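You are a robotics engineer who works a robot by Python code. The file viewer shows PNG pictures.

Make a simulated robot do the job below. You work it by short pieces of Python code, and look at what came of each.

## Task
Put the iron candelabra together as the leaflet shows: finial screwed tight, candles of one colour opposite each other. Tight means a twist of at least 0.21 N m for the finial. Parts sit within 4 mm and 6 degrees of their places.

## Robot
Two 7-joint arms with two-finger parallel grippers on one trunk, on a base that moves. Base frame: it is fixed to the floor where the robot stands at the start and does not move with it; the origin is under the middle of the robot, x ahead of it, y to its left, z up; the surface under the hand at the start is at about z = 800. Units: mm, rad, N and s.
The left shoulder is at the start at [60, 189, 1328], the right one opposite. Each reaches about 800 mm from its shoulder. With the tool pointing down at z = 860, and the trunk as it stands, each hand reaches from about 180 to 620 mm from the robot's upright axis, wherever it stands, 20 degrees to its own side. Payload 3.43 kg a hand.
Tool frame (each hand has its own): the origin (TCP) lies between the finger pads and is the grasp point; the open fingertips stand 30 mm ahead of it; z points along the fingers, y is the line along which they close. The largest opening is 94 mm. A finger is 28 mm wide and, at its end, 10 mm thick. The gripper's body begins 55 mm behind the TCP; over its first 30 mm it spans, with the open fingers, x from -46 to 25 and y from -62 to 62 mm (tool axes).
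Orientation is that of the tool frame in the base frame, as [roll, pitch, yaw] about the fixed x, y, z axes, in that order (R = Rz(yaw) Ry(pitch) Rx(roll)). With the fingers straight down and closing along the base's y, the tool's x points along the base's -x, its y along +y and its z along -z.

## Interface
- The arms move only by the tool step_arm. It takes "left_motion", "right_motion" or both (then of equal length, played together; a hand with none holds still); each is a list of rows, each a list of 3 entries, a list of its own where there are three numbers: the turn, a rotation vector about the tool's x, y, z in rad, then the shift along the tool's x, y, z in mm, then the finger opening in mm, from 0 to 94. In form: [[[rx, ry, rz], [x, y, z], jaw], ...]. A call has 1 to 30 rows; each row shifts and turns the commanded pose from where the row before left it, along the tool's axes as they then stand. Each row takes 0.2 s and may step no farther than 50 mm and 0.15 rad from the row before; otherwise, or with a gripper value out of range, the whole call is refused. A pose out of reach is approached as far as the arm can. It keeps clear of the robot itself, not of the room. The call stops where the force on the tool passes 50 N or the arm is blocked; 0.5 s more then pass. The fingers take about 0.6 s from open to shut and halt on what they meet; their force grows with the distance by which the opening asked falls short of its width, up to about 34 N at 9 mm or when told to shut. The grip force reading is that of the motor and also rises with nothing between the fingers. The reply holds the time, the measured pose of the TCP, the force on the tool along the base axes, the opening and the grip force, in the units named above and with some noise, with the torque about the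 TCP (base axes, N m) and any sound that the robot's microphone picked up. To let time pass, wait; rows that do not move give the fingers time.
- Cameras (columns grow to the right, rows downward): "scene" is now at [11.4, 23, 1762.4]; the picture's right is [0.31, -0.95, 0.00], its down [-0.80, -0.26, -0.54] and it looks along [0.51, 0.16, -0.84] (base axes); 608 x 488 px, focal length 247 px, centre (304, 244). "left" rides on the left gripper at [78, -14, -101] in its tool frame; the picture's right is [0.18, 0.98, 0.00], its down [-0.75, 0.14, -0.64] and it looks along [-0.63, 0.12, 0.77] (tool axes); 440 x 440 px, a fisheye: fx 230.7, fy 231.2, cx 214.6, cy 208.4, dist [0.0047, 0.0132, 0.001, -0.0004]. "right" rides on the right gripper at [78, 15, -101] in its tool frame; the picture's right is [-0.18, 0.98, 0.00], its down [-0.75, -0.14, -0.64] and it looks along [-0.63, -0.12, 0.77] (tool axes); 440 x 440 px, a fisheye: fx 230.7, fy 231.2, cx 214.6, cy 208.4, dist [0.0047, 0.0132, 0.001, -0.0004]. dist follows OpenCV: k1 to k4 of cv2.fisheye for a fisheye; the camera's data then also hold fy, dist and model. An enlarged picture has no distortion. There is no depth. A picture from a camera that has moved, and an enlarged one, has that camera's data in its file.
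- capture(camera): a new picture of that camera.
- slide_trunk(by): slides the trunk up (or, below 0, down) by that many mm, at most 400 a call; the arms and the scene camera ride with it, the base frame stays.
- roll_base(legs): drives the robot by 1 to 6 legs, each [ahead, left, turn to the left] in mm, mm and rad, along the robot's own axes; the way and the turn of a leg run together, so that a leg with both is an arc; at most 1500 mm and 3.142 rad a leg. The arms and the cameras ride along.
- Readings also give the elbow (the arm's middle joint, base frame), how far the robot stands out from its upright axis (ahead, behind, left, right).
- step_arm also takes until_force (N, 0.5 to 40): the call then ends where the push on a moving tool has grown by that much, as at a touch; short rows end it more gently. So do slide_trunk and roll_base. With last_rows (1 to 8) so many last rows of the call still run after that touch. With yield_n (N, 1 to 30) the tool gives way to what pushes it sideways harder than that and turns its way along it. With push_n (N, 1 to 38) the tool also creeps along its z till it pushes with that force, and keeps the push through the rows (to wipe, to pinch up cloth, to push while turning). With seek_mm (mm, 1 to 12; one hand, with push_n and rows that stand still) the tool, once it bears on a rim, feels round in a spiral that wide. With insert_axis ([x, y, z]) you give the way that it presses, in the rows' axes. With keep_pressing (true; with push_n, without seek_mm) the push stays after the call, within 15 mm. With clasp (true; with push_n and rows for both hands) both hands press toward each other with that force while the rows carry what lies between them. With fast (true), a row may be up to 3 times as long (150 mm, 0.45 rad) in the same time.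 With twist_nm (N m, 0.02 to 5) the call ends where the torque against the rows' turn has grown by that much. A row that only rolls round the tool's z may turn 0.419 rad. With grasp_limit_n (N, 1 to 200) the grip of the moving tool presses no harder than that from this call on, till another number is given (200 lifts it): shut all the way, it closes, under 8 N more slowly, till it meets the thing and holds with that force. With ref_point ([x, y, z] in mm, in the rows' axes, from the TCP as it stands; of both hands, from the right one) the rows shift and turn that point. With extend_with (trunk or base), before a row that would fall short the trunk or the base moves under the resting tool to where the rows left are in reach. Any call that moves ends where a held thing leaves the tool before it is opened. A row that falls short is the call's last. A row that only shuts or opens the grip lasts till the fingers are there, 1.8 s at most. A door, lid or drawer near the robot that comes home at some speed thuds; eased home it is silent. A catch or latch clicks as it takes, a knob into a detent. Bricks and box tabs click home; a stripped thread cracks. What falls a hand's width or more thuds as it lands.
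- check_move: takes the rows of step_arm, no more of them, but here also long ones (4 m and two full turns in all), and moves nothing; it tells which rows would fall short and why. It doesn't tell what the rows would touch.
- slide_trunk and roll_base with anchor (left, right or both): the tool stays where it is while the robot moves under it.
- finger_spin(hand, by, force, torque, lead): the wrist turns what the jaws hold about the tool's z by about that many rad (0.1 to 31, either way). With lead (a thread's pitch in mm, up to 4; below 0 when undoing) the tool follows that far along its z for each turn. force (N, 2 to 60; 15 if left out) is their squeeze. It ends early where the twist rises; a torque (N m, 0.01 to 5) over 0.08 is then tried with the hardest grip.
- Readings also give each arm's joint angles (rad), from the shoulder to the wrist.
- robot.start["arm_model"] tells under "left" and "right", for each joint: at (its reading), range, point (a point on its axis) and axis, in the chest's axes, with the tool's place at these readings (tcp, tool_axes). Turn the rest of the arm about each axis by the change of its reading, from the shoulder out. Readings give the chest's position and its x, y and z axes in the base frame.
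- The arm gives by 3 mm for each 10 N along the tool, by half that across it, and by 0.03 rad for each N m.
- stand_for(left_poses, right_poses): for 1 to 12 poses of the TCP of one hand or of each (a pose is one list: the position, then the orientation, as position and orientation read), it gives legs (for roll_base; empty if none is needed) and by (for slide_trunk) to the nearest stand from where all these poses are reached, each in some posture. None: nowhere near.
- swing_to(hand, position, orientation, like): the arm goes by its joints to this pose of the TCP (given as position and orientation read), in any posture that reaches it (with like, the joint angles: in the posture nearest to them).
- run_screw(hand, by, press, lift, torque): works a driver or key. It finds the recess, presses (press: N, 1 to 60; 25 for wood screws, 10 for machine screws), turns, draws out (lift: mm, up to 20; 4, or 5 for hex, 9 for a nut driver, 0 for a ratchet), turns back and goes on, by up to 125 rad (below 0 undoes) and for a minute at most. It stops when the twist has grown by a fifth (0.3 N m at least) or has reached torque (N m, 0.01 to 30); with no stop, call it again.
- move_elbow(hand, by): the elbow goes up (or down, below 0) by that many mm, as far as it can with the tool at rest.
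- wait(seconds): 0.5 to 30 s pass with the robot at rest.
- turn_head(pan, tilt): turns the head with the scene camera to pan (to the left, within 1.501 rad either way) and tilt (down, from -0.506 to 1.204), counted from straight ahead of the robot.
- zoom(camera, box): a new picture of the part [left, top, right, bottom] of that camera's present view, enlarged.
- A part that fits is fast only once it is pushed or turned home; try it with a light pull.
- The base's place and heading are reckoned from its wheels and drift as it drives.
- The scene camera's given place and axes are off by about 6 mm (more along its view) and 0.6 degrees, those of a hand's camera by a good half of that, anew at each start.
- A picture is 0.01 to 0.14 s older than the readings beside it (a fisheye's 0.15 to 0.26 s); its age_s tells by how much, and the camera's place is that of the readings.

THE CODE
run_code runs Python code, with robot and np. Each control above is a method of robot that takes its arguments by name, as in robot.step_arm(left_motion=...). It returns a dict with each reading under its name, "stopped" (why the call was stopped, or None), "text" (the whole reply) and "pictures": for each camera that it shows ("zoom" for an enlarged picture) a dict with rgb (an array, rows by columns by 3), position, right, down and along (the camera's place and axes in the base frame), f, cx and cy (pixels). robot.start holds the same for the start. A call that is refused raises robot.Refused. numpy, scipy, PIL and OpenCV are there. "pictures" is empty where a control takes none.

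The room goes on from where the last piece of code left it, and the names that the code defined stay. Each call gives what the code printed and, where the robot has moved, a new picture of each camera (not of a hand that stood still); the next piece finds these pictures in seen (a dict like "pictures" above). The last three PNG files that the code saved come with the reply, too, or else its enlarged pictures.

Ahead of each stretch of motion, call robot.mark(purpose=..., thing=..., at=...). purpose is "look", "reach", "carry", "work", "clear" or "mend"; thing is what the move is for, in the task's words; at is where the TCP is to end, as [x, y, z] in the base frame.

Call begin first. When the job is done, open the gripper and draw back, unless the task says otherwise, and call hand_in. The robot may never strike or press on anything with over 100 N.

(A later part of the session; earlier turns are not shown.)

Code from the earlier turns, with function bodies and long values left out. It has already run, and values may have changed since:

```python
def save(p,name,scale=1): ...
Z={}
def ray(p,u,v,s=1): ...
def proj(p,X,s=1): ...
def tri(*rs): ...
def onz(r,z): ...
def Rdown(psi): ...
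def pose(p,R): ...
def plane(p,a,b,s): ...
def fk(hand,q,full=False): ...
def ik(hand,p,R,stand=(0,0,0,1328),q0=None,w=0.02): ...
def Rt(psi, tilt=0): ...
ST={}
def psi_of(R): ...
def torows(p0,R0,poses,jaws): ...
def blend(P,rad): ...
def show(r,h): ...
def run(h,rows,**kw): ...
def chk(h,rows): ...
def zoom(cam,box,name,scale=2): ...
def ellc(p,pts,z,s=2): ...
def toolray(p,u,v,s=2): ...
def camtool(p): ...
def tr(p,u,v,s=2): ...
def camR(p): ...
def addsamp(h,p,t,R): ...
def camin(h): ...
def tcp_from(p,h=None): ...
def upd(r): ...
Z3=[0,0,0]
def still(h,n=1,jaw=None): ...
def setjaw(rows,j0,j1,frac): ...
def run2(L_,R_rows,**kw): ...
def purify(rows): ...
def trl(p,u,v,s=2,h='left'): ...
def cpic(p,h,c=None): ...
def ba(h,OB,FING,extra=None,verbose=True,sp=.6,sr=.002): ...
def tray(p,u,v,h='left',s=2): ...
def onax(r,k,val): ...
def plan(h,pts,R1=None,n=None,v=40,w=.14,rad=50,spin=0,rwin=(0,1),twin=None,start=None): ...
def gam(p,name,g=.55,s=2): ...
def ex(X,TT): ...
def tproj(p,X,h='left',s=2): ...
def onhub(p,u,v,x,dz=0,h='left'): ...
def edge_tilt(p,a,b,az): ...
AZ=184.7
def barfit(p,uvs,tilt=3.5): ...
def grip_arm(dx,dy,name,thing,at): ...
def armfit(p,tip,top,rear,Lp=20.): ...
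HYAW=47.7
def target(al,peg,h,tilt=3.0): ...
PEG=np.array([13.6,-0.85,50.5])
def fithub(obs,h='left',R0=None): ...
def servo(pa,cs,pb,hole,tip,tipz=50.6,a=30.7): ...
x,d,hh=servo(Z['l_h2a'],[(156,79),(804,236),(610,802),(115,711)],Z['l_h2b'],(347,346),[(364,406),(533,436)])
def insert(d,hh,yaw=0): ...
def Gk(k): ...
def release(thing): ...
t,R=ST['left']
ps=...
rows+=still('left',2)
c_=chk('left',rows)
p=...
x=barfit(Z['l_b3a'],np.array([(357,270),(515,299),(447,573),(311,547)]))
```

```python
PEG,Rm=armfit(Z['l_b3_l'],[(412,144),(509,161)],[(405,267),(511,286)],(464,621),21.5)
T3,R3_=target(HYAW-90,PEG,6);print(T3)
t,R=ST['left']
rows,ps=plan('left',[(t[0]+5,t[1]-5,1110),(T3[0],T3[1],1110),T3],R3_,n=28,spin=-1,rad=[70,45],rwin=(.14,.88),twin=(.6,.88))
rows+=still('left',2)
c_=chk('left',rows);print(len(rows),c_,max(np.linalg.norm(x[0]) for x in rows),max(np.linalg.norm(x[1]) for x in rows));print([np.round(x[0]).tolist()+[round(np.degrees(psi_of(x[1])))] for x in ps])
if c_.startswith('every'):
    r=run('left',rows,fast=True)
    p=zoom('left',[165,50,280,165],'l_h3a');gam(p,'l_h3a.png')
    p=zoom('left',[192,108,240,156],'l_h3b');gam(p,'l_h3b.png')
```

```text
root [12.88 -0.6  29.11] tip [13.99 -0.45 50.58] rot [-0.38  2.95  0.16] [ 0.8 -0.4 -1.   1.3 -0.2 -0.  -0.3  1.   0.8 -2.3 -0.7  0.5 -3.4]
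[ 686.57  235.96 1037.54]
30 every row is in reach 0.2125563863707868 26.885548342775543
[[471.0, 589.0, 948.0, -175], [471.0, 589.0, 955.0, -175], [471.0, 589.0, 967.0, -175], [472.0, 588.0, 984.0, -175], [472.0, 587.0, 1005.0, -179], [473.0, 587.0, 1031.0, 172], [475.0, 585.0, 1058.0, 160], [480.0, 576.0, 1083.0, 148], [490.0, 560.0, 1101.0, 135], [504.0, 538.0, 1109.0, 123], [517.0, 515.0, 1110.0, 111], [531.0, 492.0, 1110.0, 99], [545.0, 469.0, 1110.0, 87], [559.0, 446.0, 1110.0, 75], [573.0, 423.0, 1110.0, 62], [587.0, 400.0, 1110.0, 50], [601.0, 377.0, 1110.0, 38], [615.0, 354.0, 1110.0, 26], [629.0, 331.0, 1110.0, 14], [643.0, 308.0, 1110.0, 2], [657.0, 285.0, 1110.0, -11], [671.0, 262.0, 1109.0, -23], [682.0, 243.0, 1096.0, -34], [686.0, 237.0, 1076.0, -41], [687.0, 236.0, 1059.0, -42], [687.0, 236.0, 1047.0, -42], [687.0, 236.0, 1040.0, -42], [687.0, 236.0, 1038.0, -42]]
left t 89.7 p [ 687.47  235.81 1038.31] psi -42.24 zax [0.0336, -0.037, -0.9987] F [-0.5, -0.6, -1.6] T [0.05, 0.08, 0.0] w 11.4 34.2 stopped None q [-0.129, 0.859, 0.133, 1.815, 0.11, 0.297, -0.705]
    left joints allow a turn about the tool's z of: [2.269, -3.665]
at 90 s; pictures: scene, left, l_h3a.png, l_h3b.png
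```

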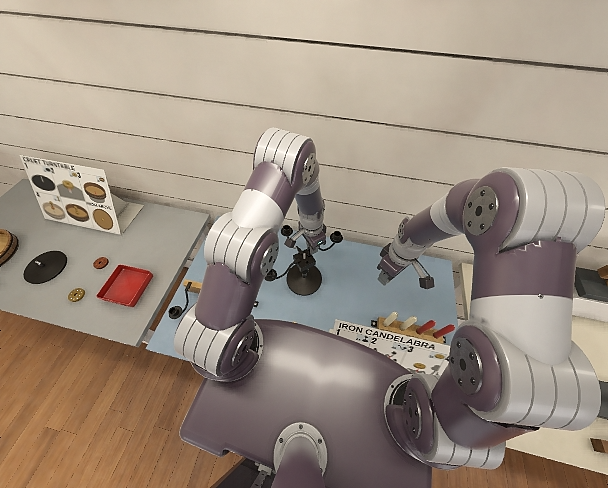

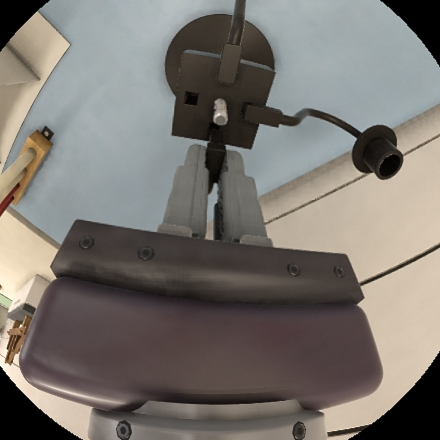

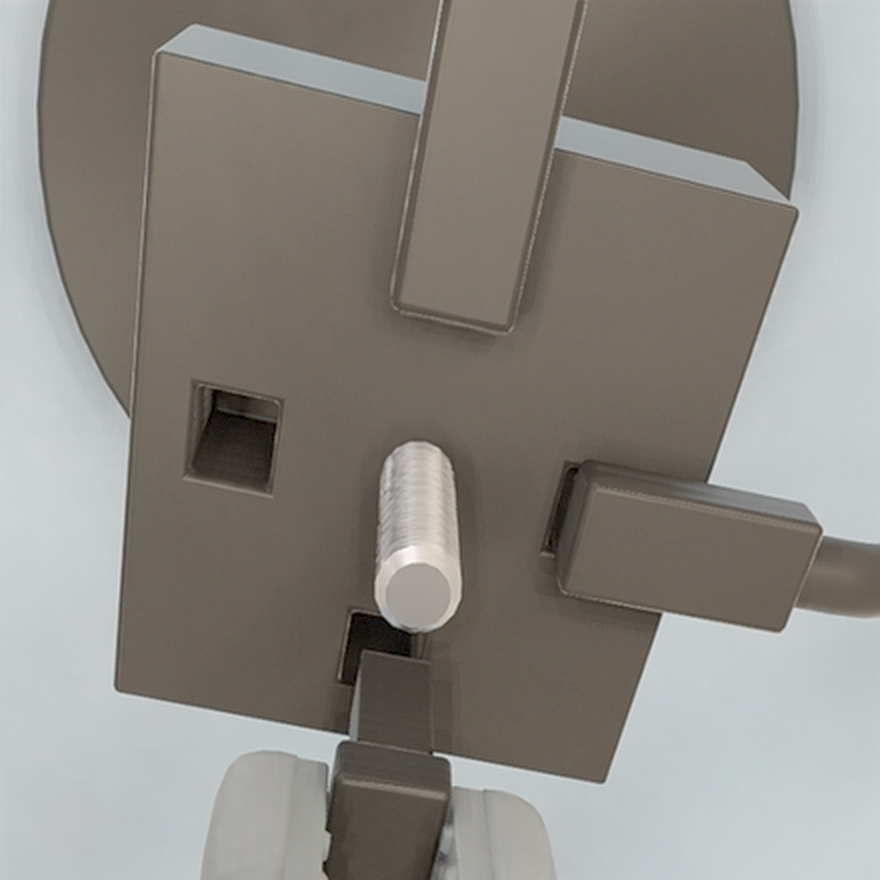

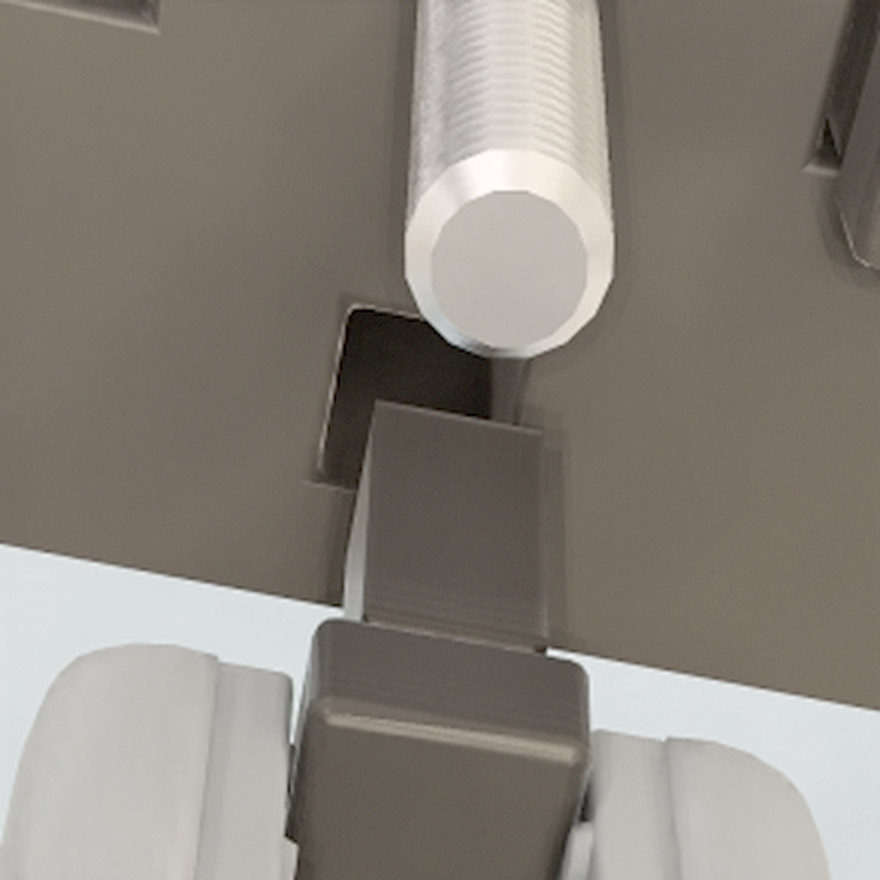

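```python
x,d,hh=servo(Z['l_h3a'],[(154,51),(799,208),(605,784),(113,690)],Z['l_h3b'],(341,293),[(375,400),(543,429)],50.7)
if np.linalg.norm(d)<3:
    r=insert(d,hh)
    p=zoom('left',[165,100,275,210],'l_h3c');gam(p,'l_h3c.png')
```

```text
hub in tool [35.46 -1.86 55.64] [-0.35  2.71  0.14] res [-0.5 -0.4  0.4  0.7 -0.3 -0.8  0.5  0.5 -0.4 -0.6]
hub world [661.86 256.18 980.99]
hole corner [-14.98  -4.84  -0.  ] tip edge [[-17.22  -2.62  -5.97]
 [-17.05   5.37  -5.92]] w 7.992340413386404
shift [ 1.29 -1.37  0.  ] height 5.9442868728744775
left t 93.0 p [ 684.29  235.87 1010.81] psi -42.33 zax [0.0342, -0.0379, -0.9987] F [0.4, 0.9, -0.1] T [0.1, 0.1, 0.0] w 11.4 33.8 stopped stopped in row 14 (left hand): the force on the tool changed by as much as was asked; the commanded pose now lies on the row's line, as far along as the tool got q [-0.133, 0.918, 0.157, 1.78, 0.127, 0.248, -0.723]
    left joints allow a turn about the tool's z of: [2.269, -3.665]
    stopped in row 14 (left hand): the force on the tool changed by as much as was asked; the commanded pose now lies on the row's line, as far along as the tool got
at 93 s; pictures: scene, left, l_h3c.png
```

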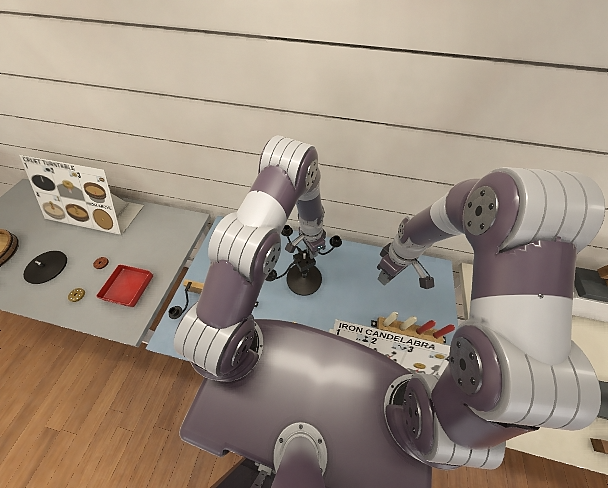

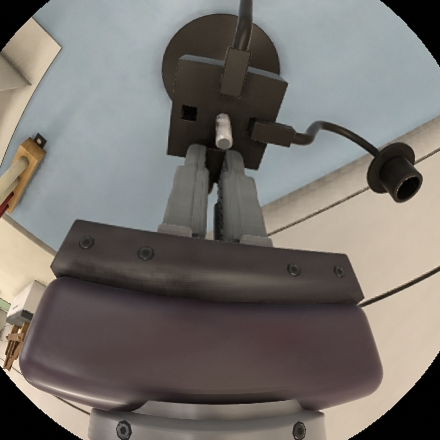

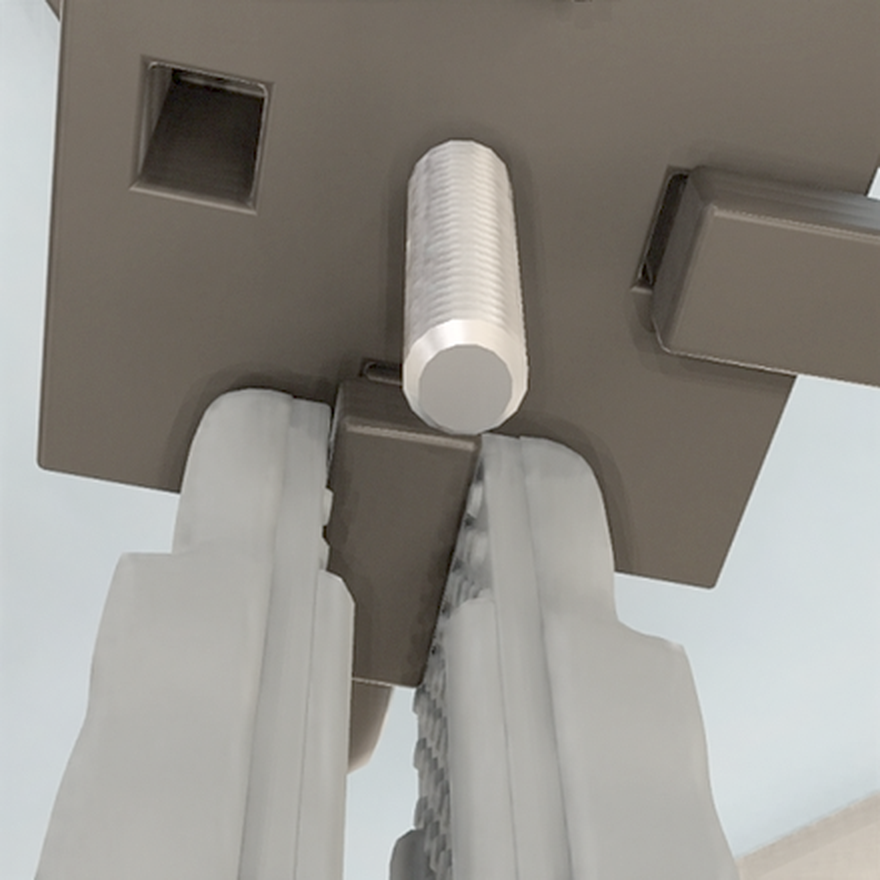

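```python
release('third candelabra arm')
t,R=ST['left']
G=Gk(3)+[-0.3,0.6,0]
rows,ps=plan('left',[t+[0,0,70],G+[0,0,160],G+[0,0,9]],Rdown(np.radians(AZ)),n=26,spin=1,rad=[30,80],rwin=(.15,.88),twin=(.1,.3))
rows+=still('left',2)
c_=chk('left',rows);print(len(rows),c_,max(np.linalg.norm(x[0]) for x in rows),max(np.linalg.norm(x[1]) for x in rows));print([np.round(x[0]).tolist()+[round(np.degrees(psi_of(x[1])))] for x in ps])
if c_.startswith('every'):
    robot.mark(purpose='reach',thing='fourth candelabra arm',at=[float(x) for x in G])
    r=run('left',rows,fast=True)
    p=zoom('left',[165,115,265,215],'l_b4a')
    p=zoom('scene',[255,215,355,305],'s_h3',1.6);gam(p,'s_h3.png',.7)
```

```text
left t 94.4 p [ 684.73  236.49 1012.61] psi -42.29 zax [0.042, -0.0348, -0.9985] F [0.3, 0.2, -0.6] T [0.0, 0.04, 0.02] w 22.0 0.1 stopped None q [-0.133, 0.911, 0.159, 1.789, 0.119, 0.236, -0.714]
    left joints allow a turn about the tool's z of: [2.269, -3.665]
28 every row is in reach 0.23226664473100384 31.56979057184166
[[685.0, 236.0, 1016.0, -42], [685.0, 236.0, 1025.0, -42], [685.0, 236.0, 1040.0, -42], [684.0, 237.0, 1061.0, -42], [677.0, 252.0, 1080.0, -38], [662.0, 280.0, 1081.0, -27], [648.0, 308.0, 1080.0, -14], [633.0, 336.0, 1078.0, 0], [619.0, 364.0, 1077.0, 13], [604.0, 392.0, 1076.0, 26], [590.0, 420.0, 1075.0, 39], [575.0, 448.0, 1074.0, 53], [561.0, 476.0, 1072.0, 66], [546.0, 504.0, 1071.0, 79], [531.0, 532.0, 1070.0, 93], [517.0, 560.0, 1069.0, 106], [502.0, 588.0, 1068.0, 119], [488.0, 616.0, 1063.0, 132], [476.0, 640.0, 1047.0, 146], [468.0, 654.0, 1021.0, 159], [466.0, 659.0, 990.0, 172], [466.0, 659.0, 962.0, -178], [466.0, 659.0, 941.0, -175], [466.0, 659.0, 926.0, -175], [466.0, 659.0, 917.0, -175], [466.0, 659.0, 914.0, -175]]
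left t 100.7 p [465.69 656.96 914.61] psi -175.08 zax [-0.0045, -0.0031, -1.0] F [-0.1, 0.8, -0.3] T [0.0, 0.0, 0.01] w 22.0 0.0 stopped None q [1.117, 1.168, 0.253, 1.501, -0.014, 0.223, 2.133]
    left joints allow a turn about the tool's z of: [5.061, -0.873]
at 101 s; pictures: scene, left, l_b4a.png, s_h3.png
```

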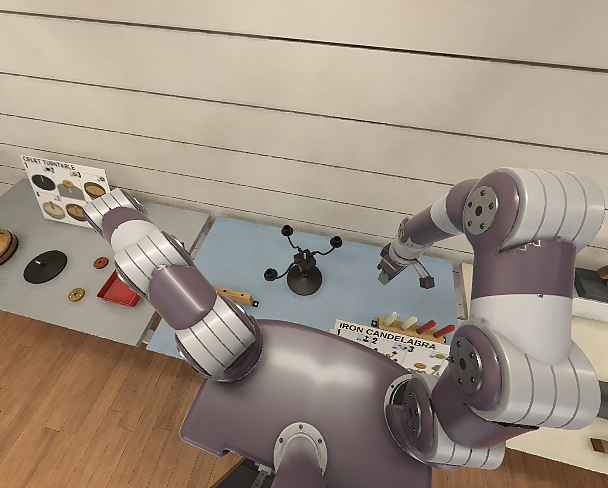

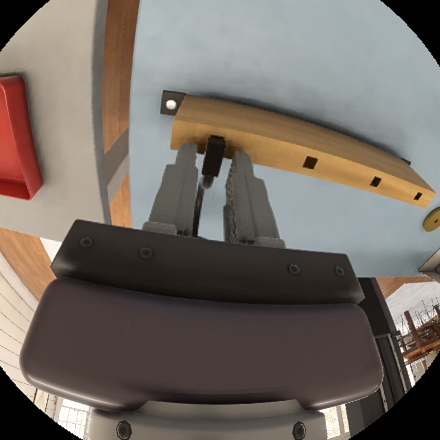

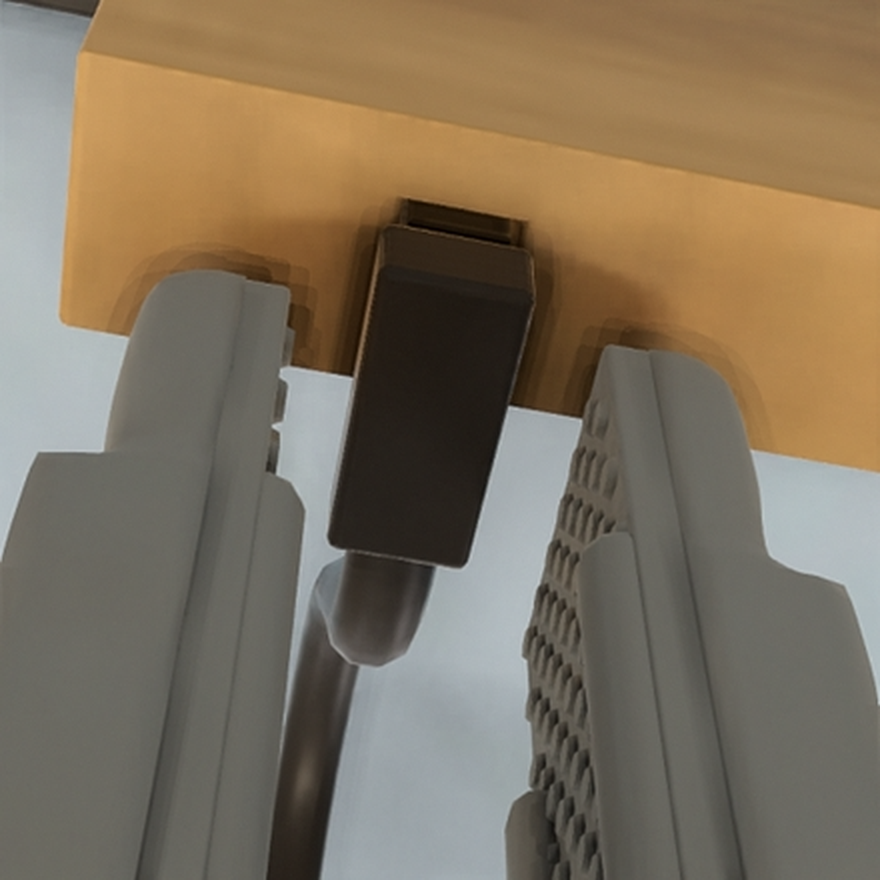

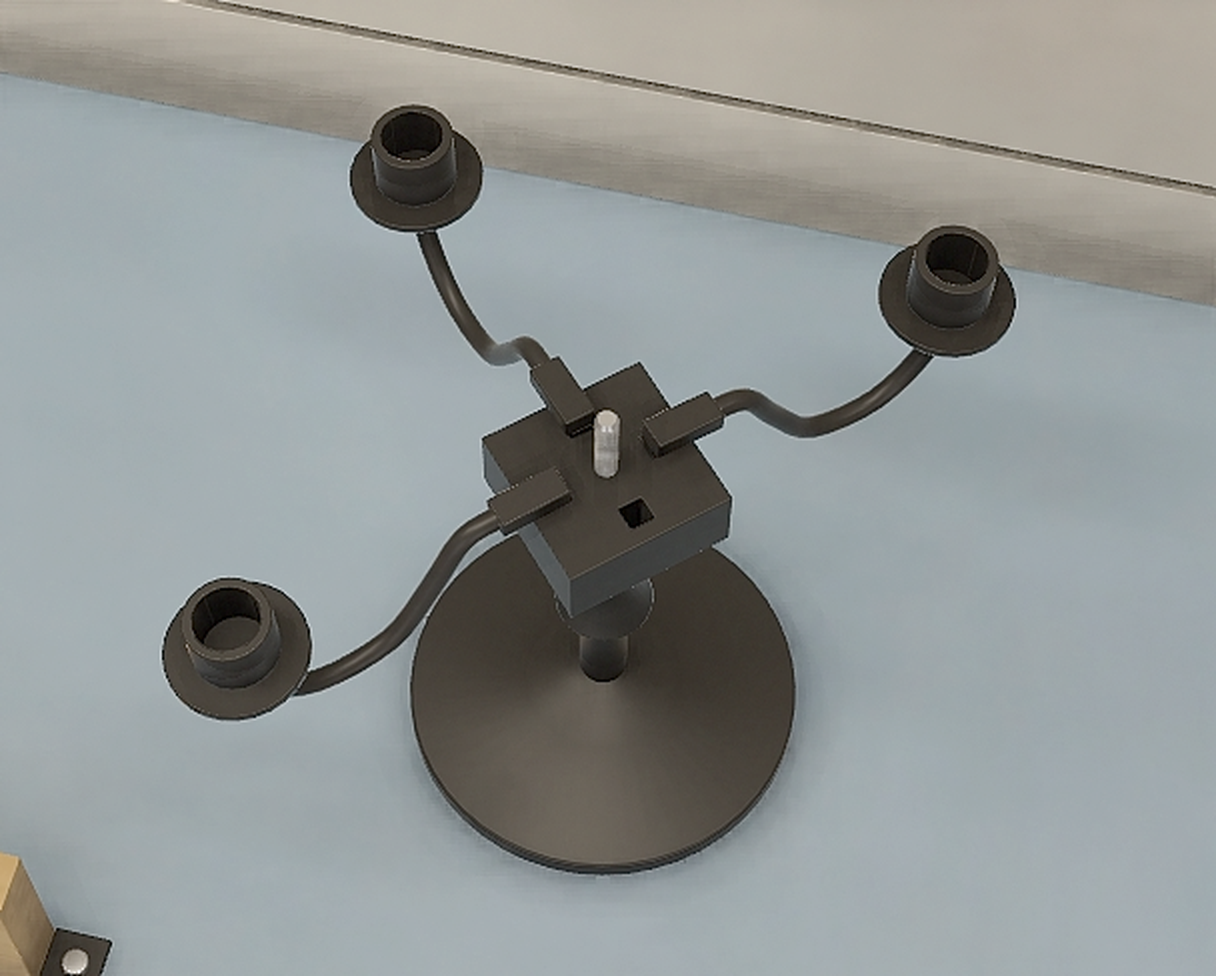

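```python
x=barfit(Z['l_b4a'],np.array([(377,265),(535,294),(468,568),(328,543)]))
grip_arm(float(np.clip(x[0]-2.3,-2,2)),float(np.clip(x[1]+.3,-2,2)),'l_b4','fourth candelabra arm',target(HYAW-180,PEG,-20)[0])
```

```text
bar [ 2.48 -0.31 33.15] -0.2406033469641544 [ 2.8 -0.3 -2.  -1.8 -2.2 -0.4  1.2  2.7]
left t 102.7 p [465.5  656.81 903.74] psi -174.96 zax [-0.0049, -0.0019, -1.0] F [-0.7, -0.1, 0.2] T [0.02, 0.02, 0.0] w 22.0 0.3 stopped stopped in row 7 (left hand): the force on the tool changed by as much as was asked; the commanded pose now lies on the row's line, as far along as the tool got q [1.117, 1.196, 0.253, 1.478, -0.017, 0.218, 2.135]
    left joints allow a turn about the tool's z of: [5.061, -0.873]
    stopped in row 7 (left hand): the force on the tool changed by as much as was asked; the commanded pose now lies on the row's line, as far along as the tool got
left t 103.5 p [464.96 656.68 905.05] psi -175.06 zax [-0.0054, -0.0038, -1.0] F [0.0, 0.1, 0.6] T [0.02, -0.04, -0.02] w 11.1 34.4 stopped None q [1.119, 1.194, 0.253, 1.478, -0.012, 0.22, 2.129]
    left joints allow a turn about the tool's z of: [5.061, -0.873]
left t 105.7 p [465.46 658.48 945.33] psi -174.98 zax [-0.0044, -0.0025, -1.0] F [0.2, -0.5, -2.2] T [0.02, -0.1, -0.02] w 11.1 33.9 stopped None q [1.121, 1.07, 0.258, 1.571, -0.007, 0.246, 2.121]
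    left joints allow a turn about the tool's z of: [5.061, -0.873]
at 106 s; pictures: scene, left, l_b4_g.png, l_b4_l.png
```

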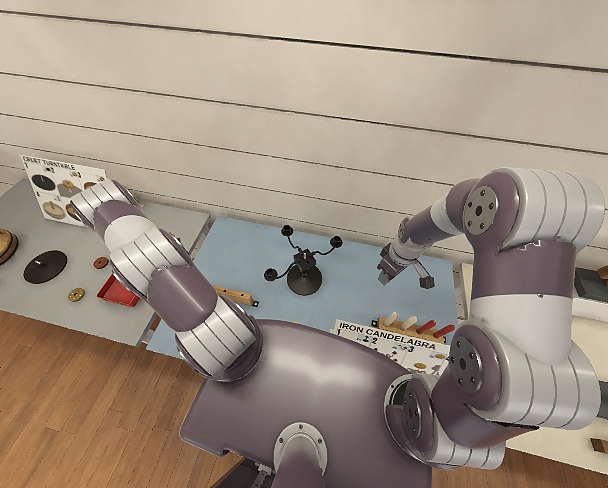

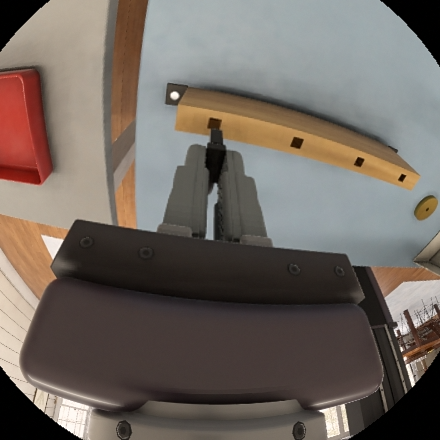

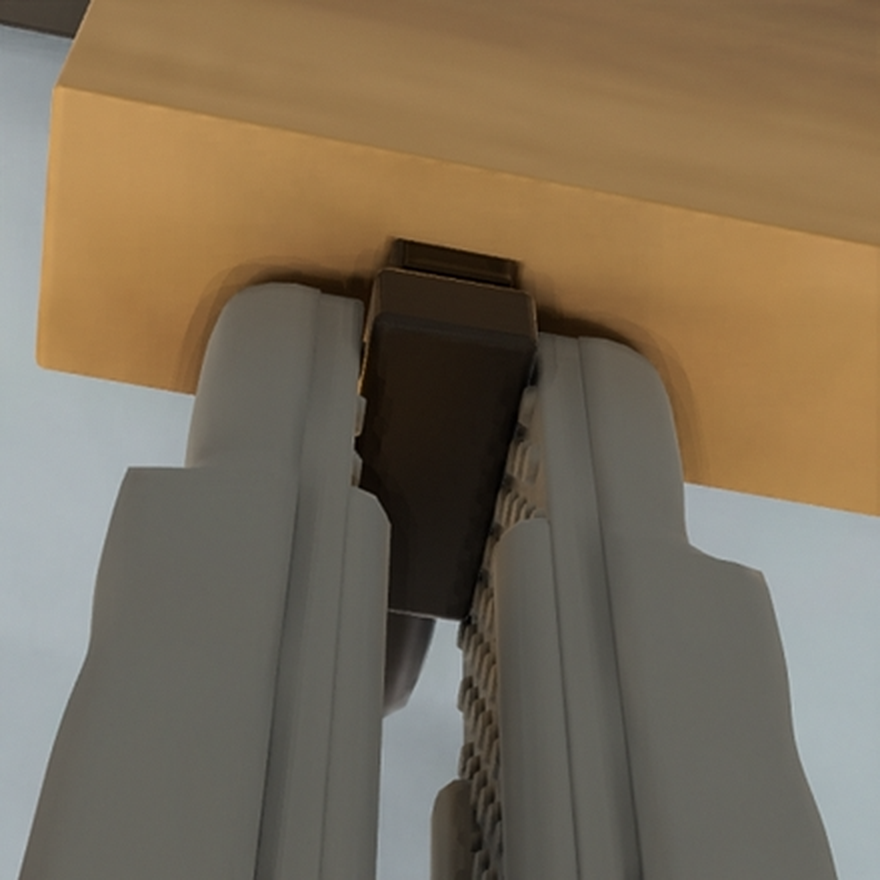

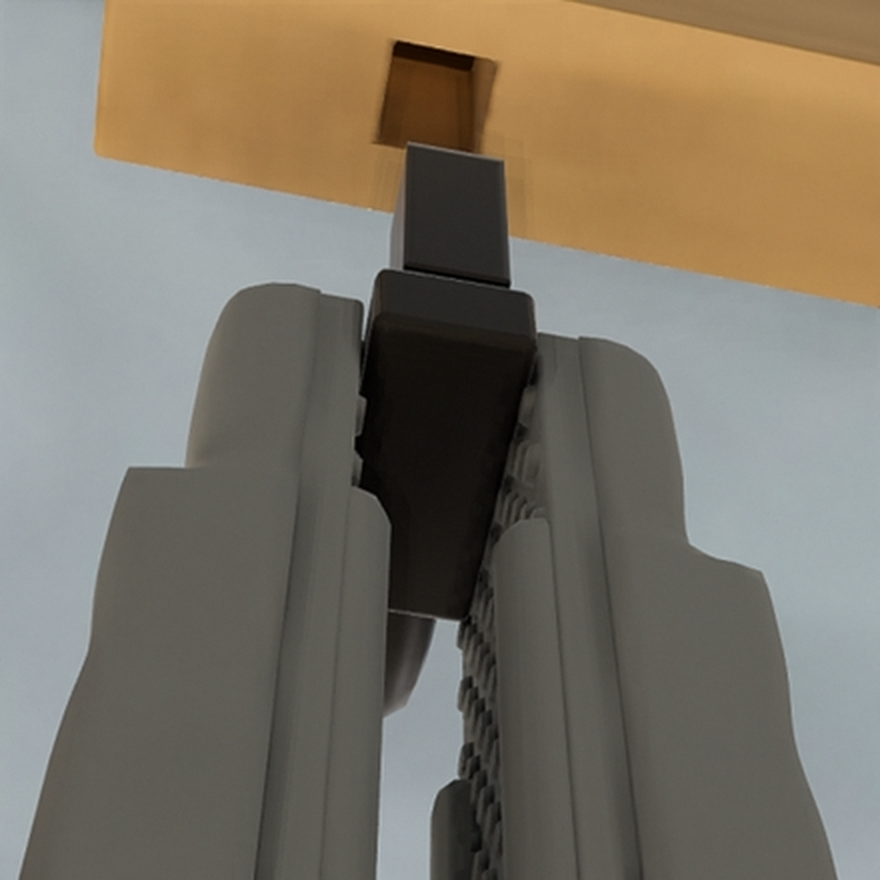

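```python
PEG,Rm=armfit(Z['l_b4_l'],[(407,142),(504,159)],[(404,267),(511,286)],(464,621),21.5)
HUB=np.array([662.6,256.5,980.5])
T4,R4_=target(HYAW-180,PEG,6);print(T4)
t,R=ST['left']
opts={}
for sp,tw,n in [(0,(.1,.3),21),(0,(.6,.88),21),(-1,(.6,.88),28)]:
    rows,ps=plan('left',[(t[0]+8,t[1]-10,1110),(T4[0],T4[1],1110),T4],R4_,n=n,spin=sp,rad=[70,45],rwin=(.1,.88),twin=tw)
    rows+=still('left',2);opts[sp,tw]=rows
    print(sp,tw,chk('left',rows),max(np.linalg.norm(x[0]) for x in rows))
print([np.round(x[0]).tolist()+[round(np.degrees(psi_of(x[1])))] for x in ps])
```

```text
root [13.07 -0.74 28.82] tip [14.24 -0.94 50.29] rot [0.54 3.13 0.24] [ 1.1 -0.1 -0.5  1.2 -0.1  0.3 -1.1  0.7  0.8 -2.6  0.9  0.8 -4. ]
[ 642.03  232.5  1037.46]
0 (0.1, 0.3) left hand would fall short: row 12, 13, 14, 15, 16, 17 (row 12: joint 7 at its end (1 is at the shoulder); short by 39.0 mm and 0.052 rad; another posture of the arm reaches the last pose; with extend_with the robot looks for a place from which the rows are in reach) 0.052253875494710104
0 (0.6, 0.88) left hand would fall short: row 12, 13, 14, 15, 16, 17 (row 12: joint 7 at its end (1 is at the shoulder); short by 20.0 mm and 0.035 rad; another posture of the arm reaches the last pose; with extend_with the robot looks for a place from which the rows are in reach) 0.051411239950316594
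-1 (0.6, 0.88) every row is in reach 0.28186216497925576
[[466.0, 658.0, 948.0, -175], [466.0, 658.0, 956.0, -175], [467.0, 657.0, 968.0, -175], [467.0, 656.0, 986.0, 180], [469.0, 655.0, 1009.0, 167], [470.0, 653.0, 1037.0, 151], [472.0, 649.0, 1066.0, 135], [478.0, 635.0, 1090.0, 119], [488.0, 613.0, 1105.0, 103], [498.0, 587.0, 1110.0, 86], [509.0, 560.0, 1110.0, 70], [520.0, 533.0, 1110.0, 54], [531.0, 507.0, 1110.0, 38], [542.0, 480.0, 1110.0, 22], [553.0, 453.0, 1110.0, 6], [563.0, 427.0, 1110.0, -10], [574.0, 400.0, 1110.0, -27], [585.0, 373.0, 1110.0, -43], [596.0, 347.0, 1110.0, -59], [607.0, 320.0, 1110.0, -75], [617.0, 293.0, 1110.0, -91], [628.0, 266.0, 1110.0, -107], [638.0, 243.0, 1099.0, -122], [642.0, 234.0, 1079.0, -131], [642.0, 233.0, 1061.0, -132], [642.0, 233.0, 1048.0, -132], [642.0, 233.0, 1040.0, -132], [642.0, 233.0, 1037.0, -132]]
at 106 s; pictures: scene
```

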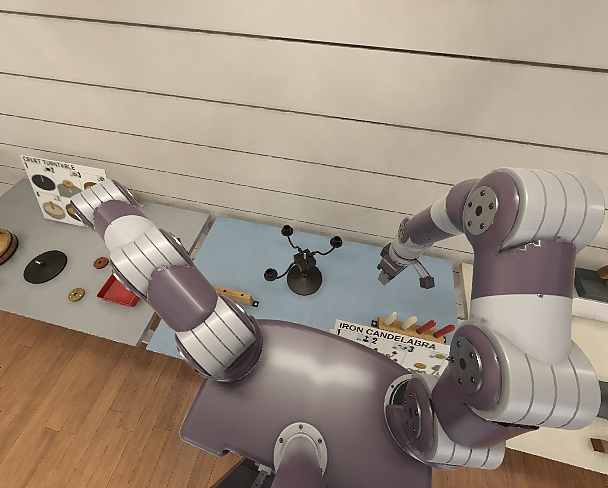

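```python
r=run('left',opts[-1,(.6,.88)],fast=True)
p=zoom('left',[165,50,280,165],'l_h4a');gam(p,'l_h4a.png')
p=zoom('left',[192,108,240,156],'l_h4b');gam(p,'l_h4b.png')
```

```text
left t 112.5 p [ 638.79  231.47 1037.98] psi -132.55 zax [-0.0375, -0.0398, -0.9985] F [-0.7, -0.4, -1.1] T [0.06, -0.1, 0.04] w 11.1 33.9 stopped None q [-0.154, 0.717, 0.335, 1.834, 0.159, 0.286, -2.306]
    left joints allow a turn about the tool's z of: [0.698, -5.236]
at 113 s; pictures: scene, left, l_h4a.png, l_h4b.png
```

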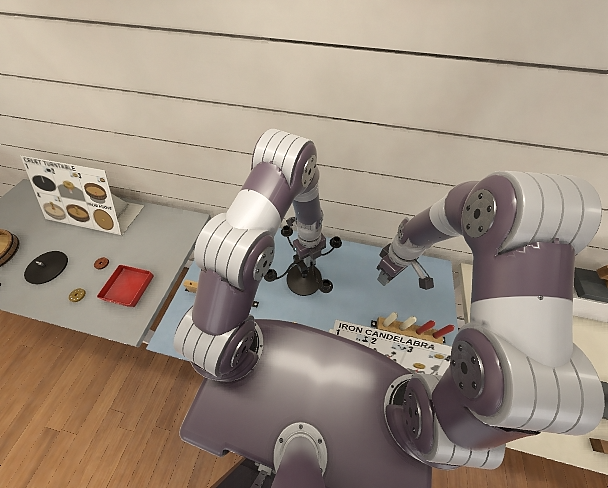

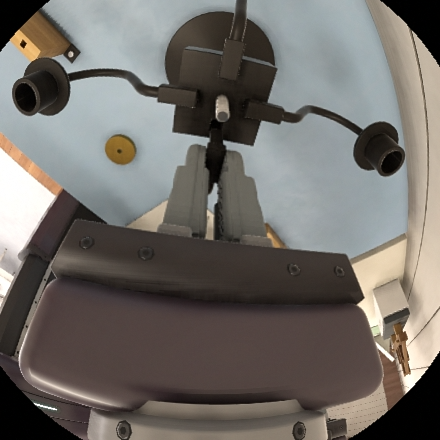

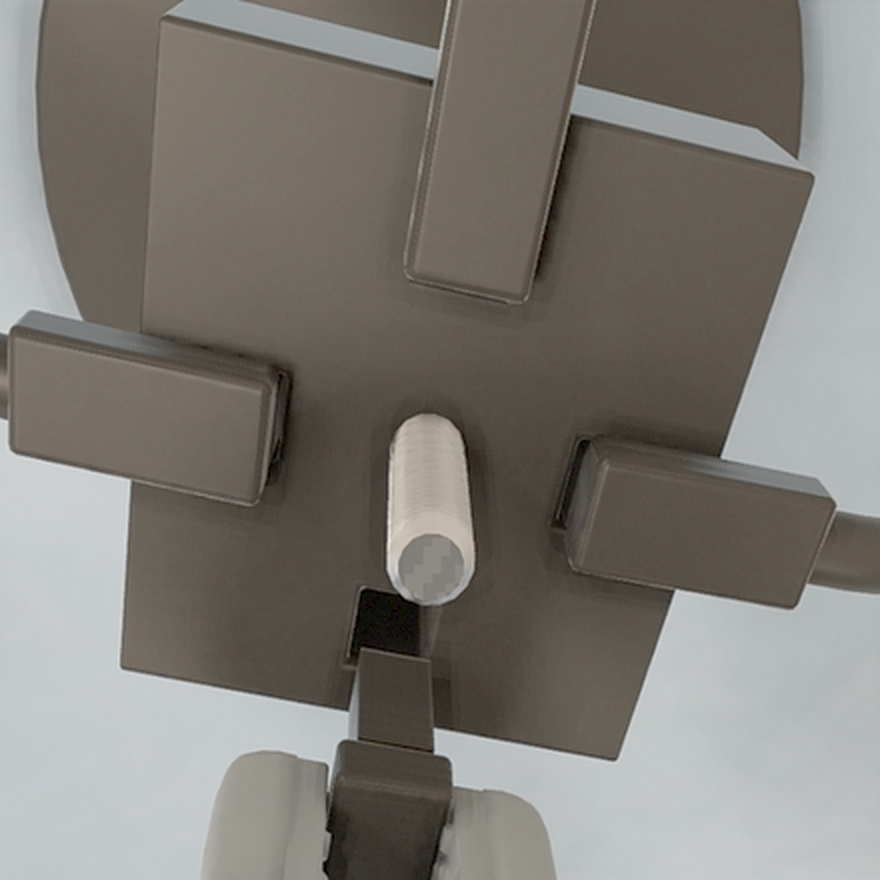

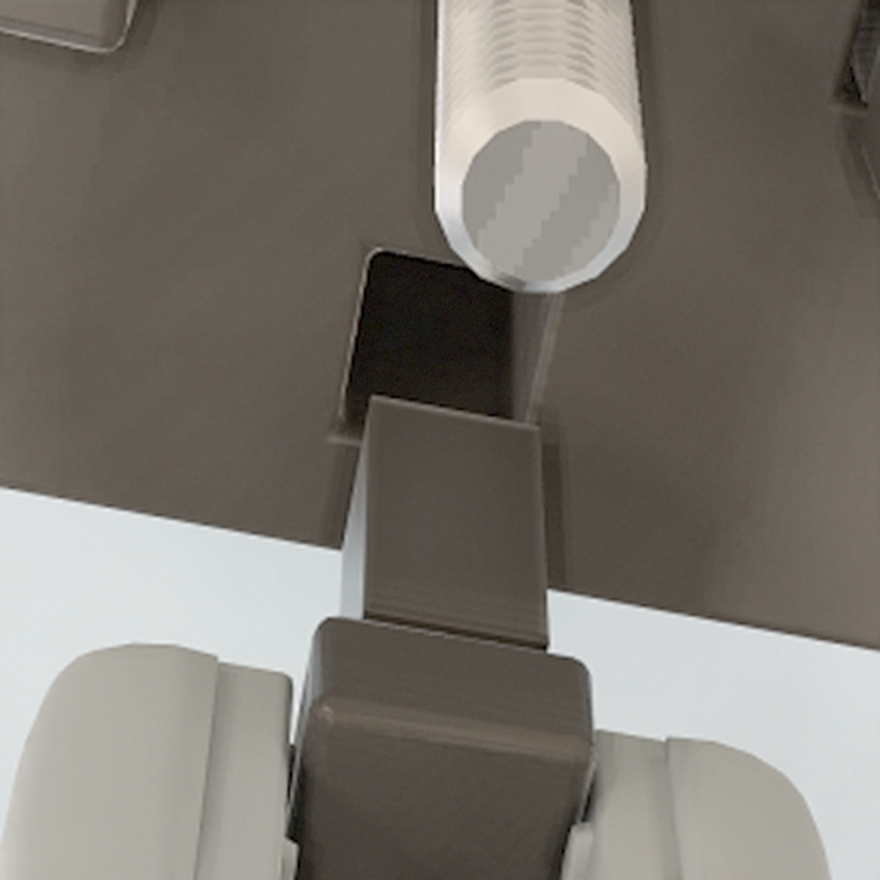

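```python
print(ST['r']['chest position'],ST['right'][0])
x,d,hh=servo(Z['l_h4a'],[(161,14),(816,175),(616,762),(120,667)],Z['l_h4b'],(366,238),[(370,395),(541,425)],50.5)
if np.linalg.norm(d)<6 and hh>3:
    dn=ST['left'][1].inv().apply([0,0,-1.])
    r=run('left',[[[0,0,float(x[5])],[float(a) for a in d+dn*(hh-3.5)],0]]+still('left',2))
    p=zoom('left',[165,50,280,165],'l_h4a2');gam(p,'l_h4a2.png')
    p=zoom('left',[192,108,240,156],'l_h4b2');gam(p,'l_h4b2.png')
```

```text
[228.5, 107.0, 1328.2] [ 609.74  -13.45 1123.08]
hub in tool [38.26 -1.42 55.8 ] [-0.2   3.21  0.08] res [ 0.4 -0.4 -0.1 -0.1 -0.8 -0.5  0.3  1.2 -0.7  0.3]
hub world [661.49 258.36 980.17]
hole corner [-15.11  -4.67  -0.  ] tip edge [[-19.64  -3.47  -6.62]
 [-19.5    4.65  -6.59]] w 8.120056981255722
shift [ 3.72 -0.59  0.  ] height 6.606712740748984
left t 113.2 p [ 641.68  233.83 1033.67] psi -132.49 zax [-0.0371, -0.0397, -0.9985] F [-1.1, -0.7, -0.6] T [0.07, -0.12, 0.0] w 11.1 33.9 stopped None q [-0.145, 0.73, 0.335, 1.822, 0.157, 0.286, -2.314]
    left joints allow a turn about the tool's z of: [0.698, -5.236]
at 113 s; pictures: scene, left, l_h4a2.png, l_h4b2.png
```

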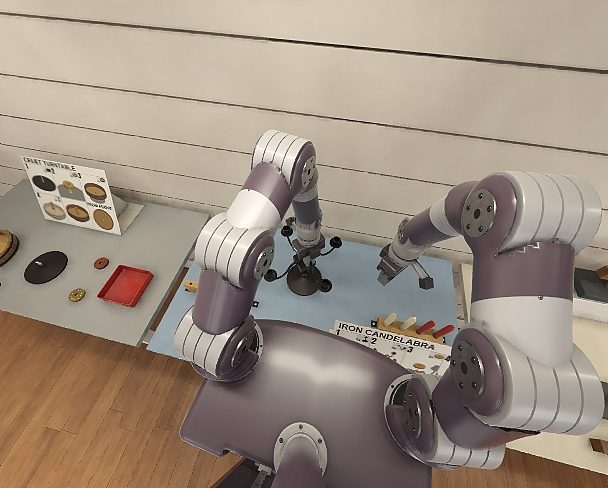

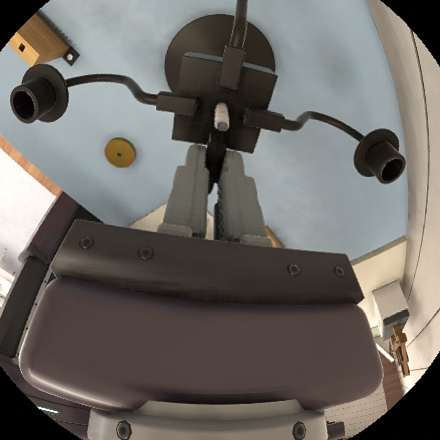

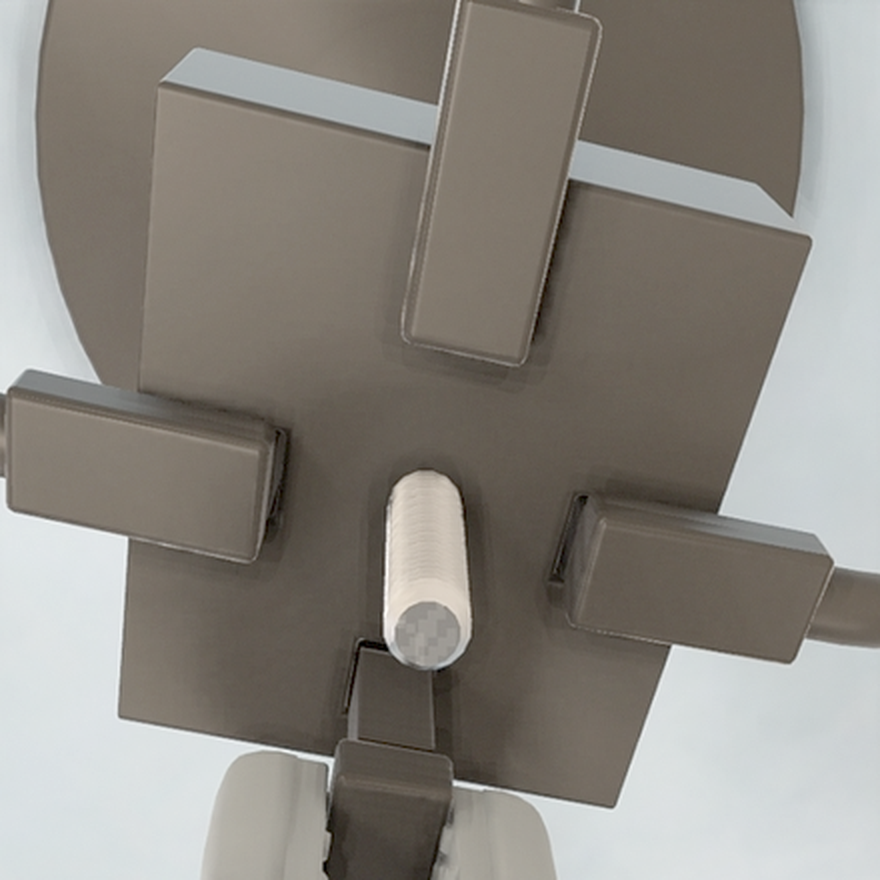

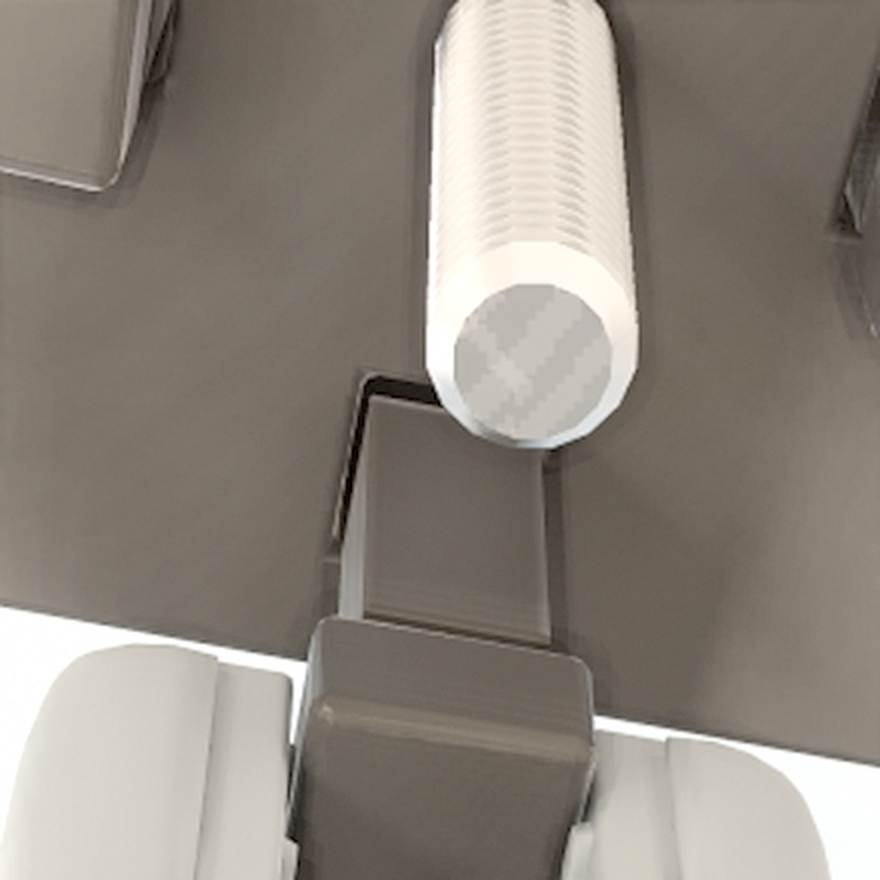

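```python
x,d,hh=servo(Z['l_h4a2'],[(159,83),(813,236),(614,809),(118,717)],Z['l_h4b2'],(359,364),[(370,395),(541,425)],50.5)
if np.linalg.norm(d)<2:
    r=insert(d,hh)
    p=zoom('left',[165,100,275,210],'l_h4c');gam(p,'l_h4c.png')
    zoom('left',[98,135,146,183],'l_disc5')
```

```text
hub in tool [33.78 -0.76 52.19] [-0.14  3.13 -0.04] res [-0.4 -1.4 -0.5  1.1 -0.1 -0.8  1.2  1.3 -0.5  0.1]
hub world [661.96 257.14 979.73]
hole corner [-15.16  -4.81   0.  ] tip edge [[-15.34  -4.18  -2.74]
 [-15.22   3.94  -2.71]] w 8.119278757648106
shift [-0.57  0.12  0.  ] height 2.725023514489446
left t 116.3 p [ 641.33  233.48 1010.56] psi -132.55 zax [-0.041, -0.0425, -0.9983] F [-2.1, -2.9, -0.1] T [-0.04, 0.02, -0.02] w 11.1 34.3 stopped stopped in row 13 (left hand): the force on the tool changed by as much as was asked; the commanded pose now lies on the row's line, as far along as the tool got q [-0.141, 0.791, 0.358, 1.775, 0.192, 0.253, -2.351]
    left joints allow a turn about the tool's z of: [0.698, -5.411]
    stopped in row 13 (left hand): the force on the tool changed by as much as was asked; the commanded pose now lies on the row's line, as far along as the tool got
at 116 s; pictures: scene, left, l_h4c.png, l_disc5.png
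```

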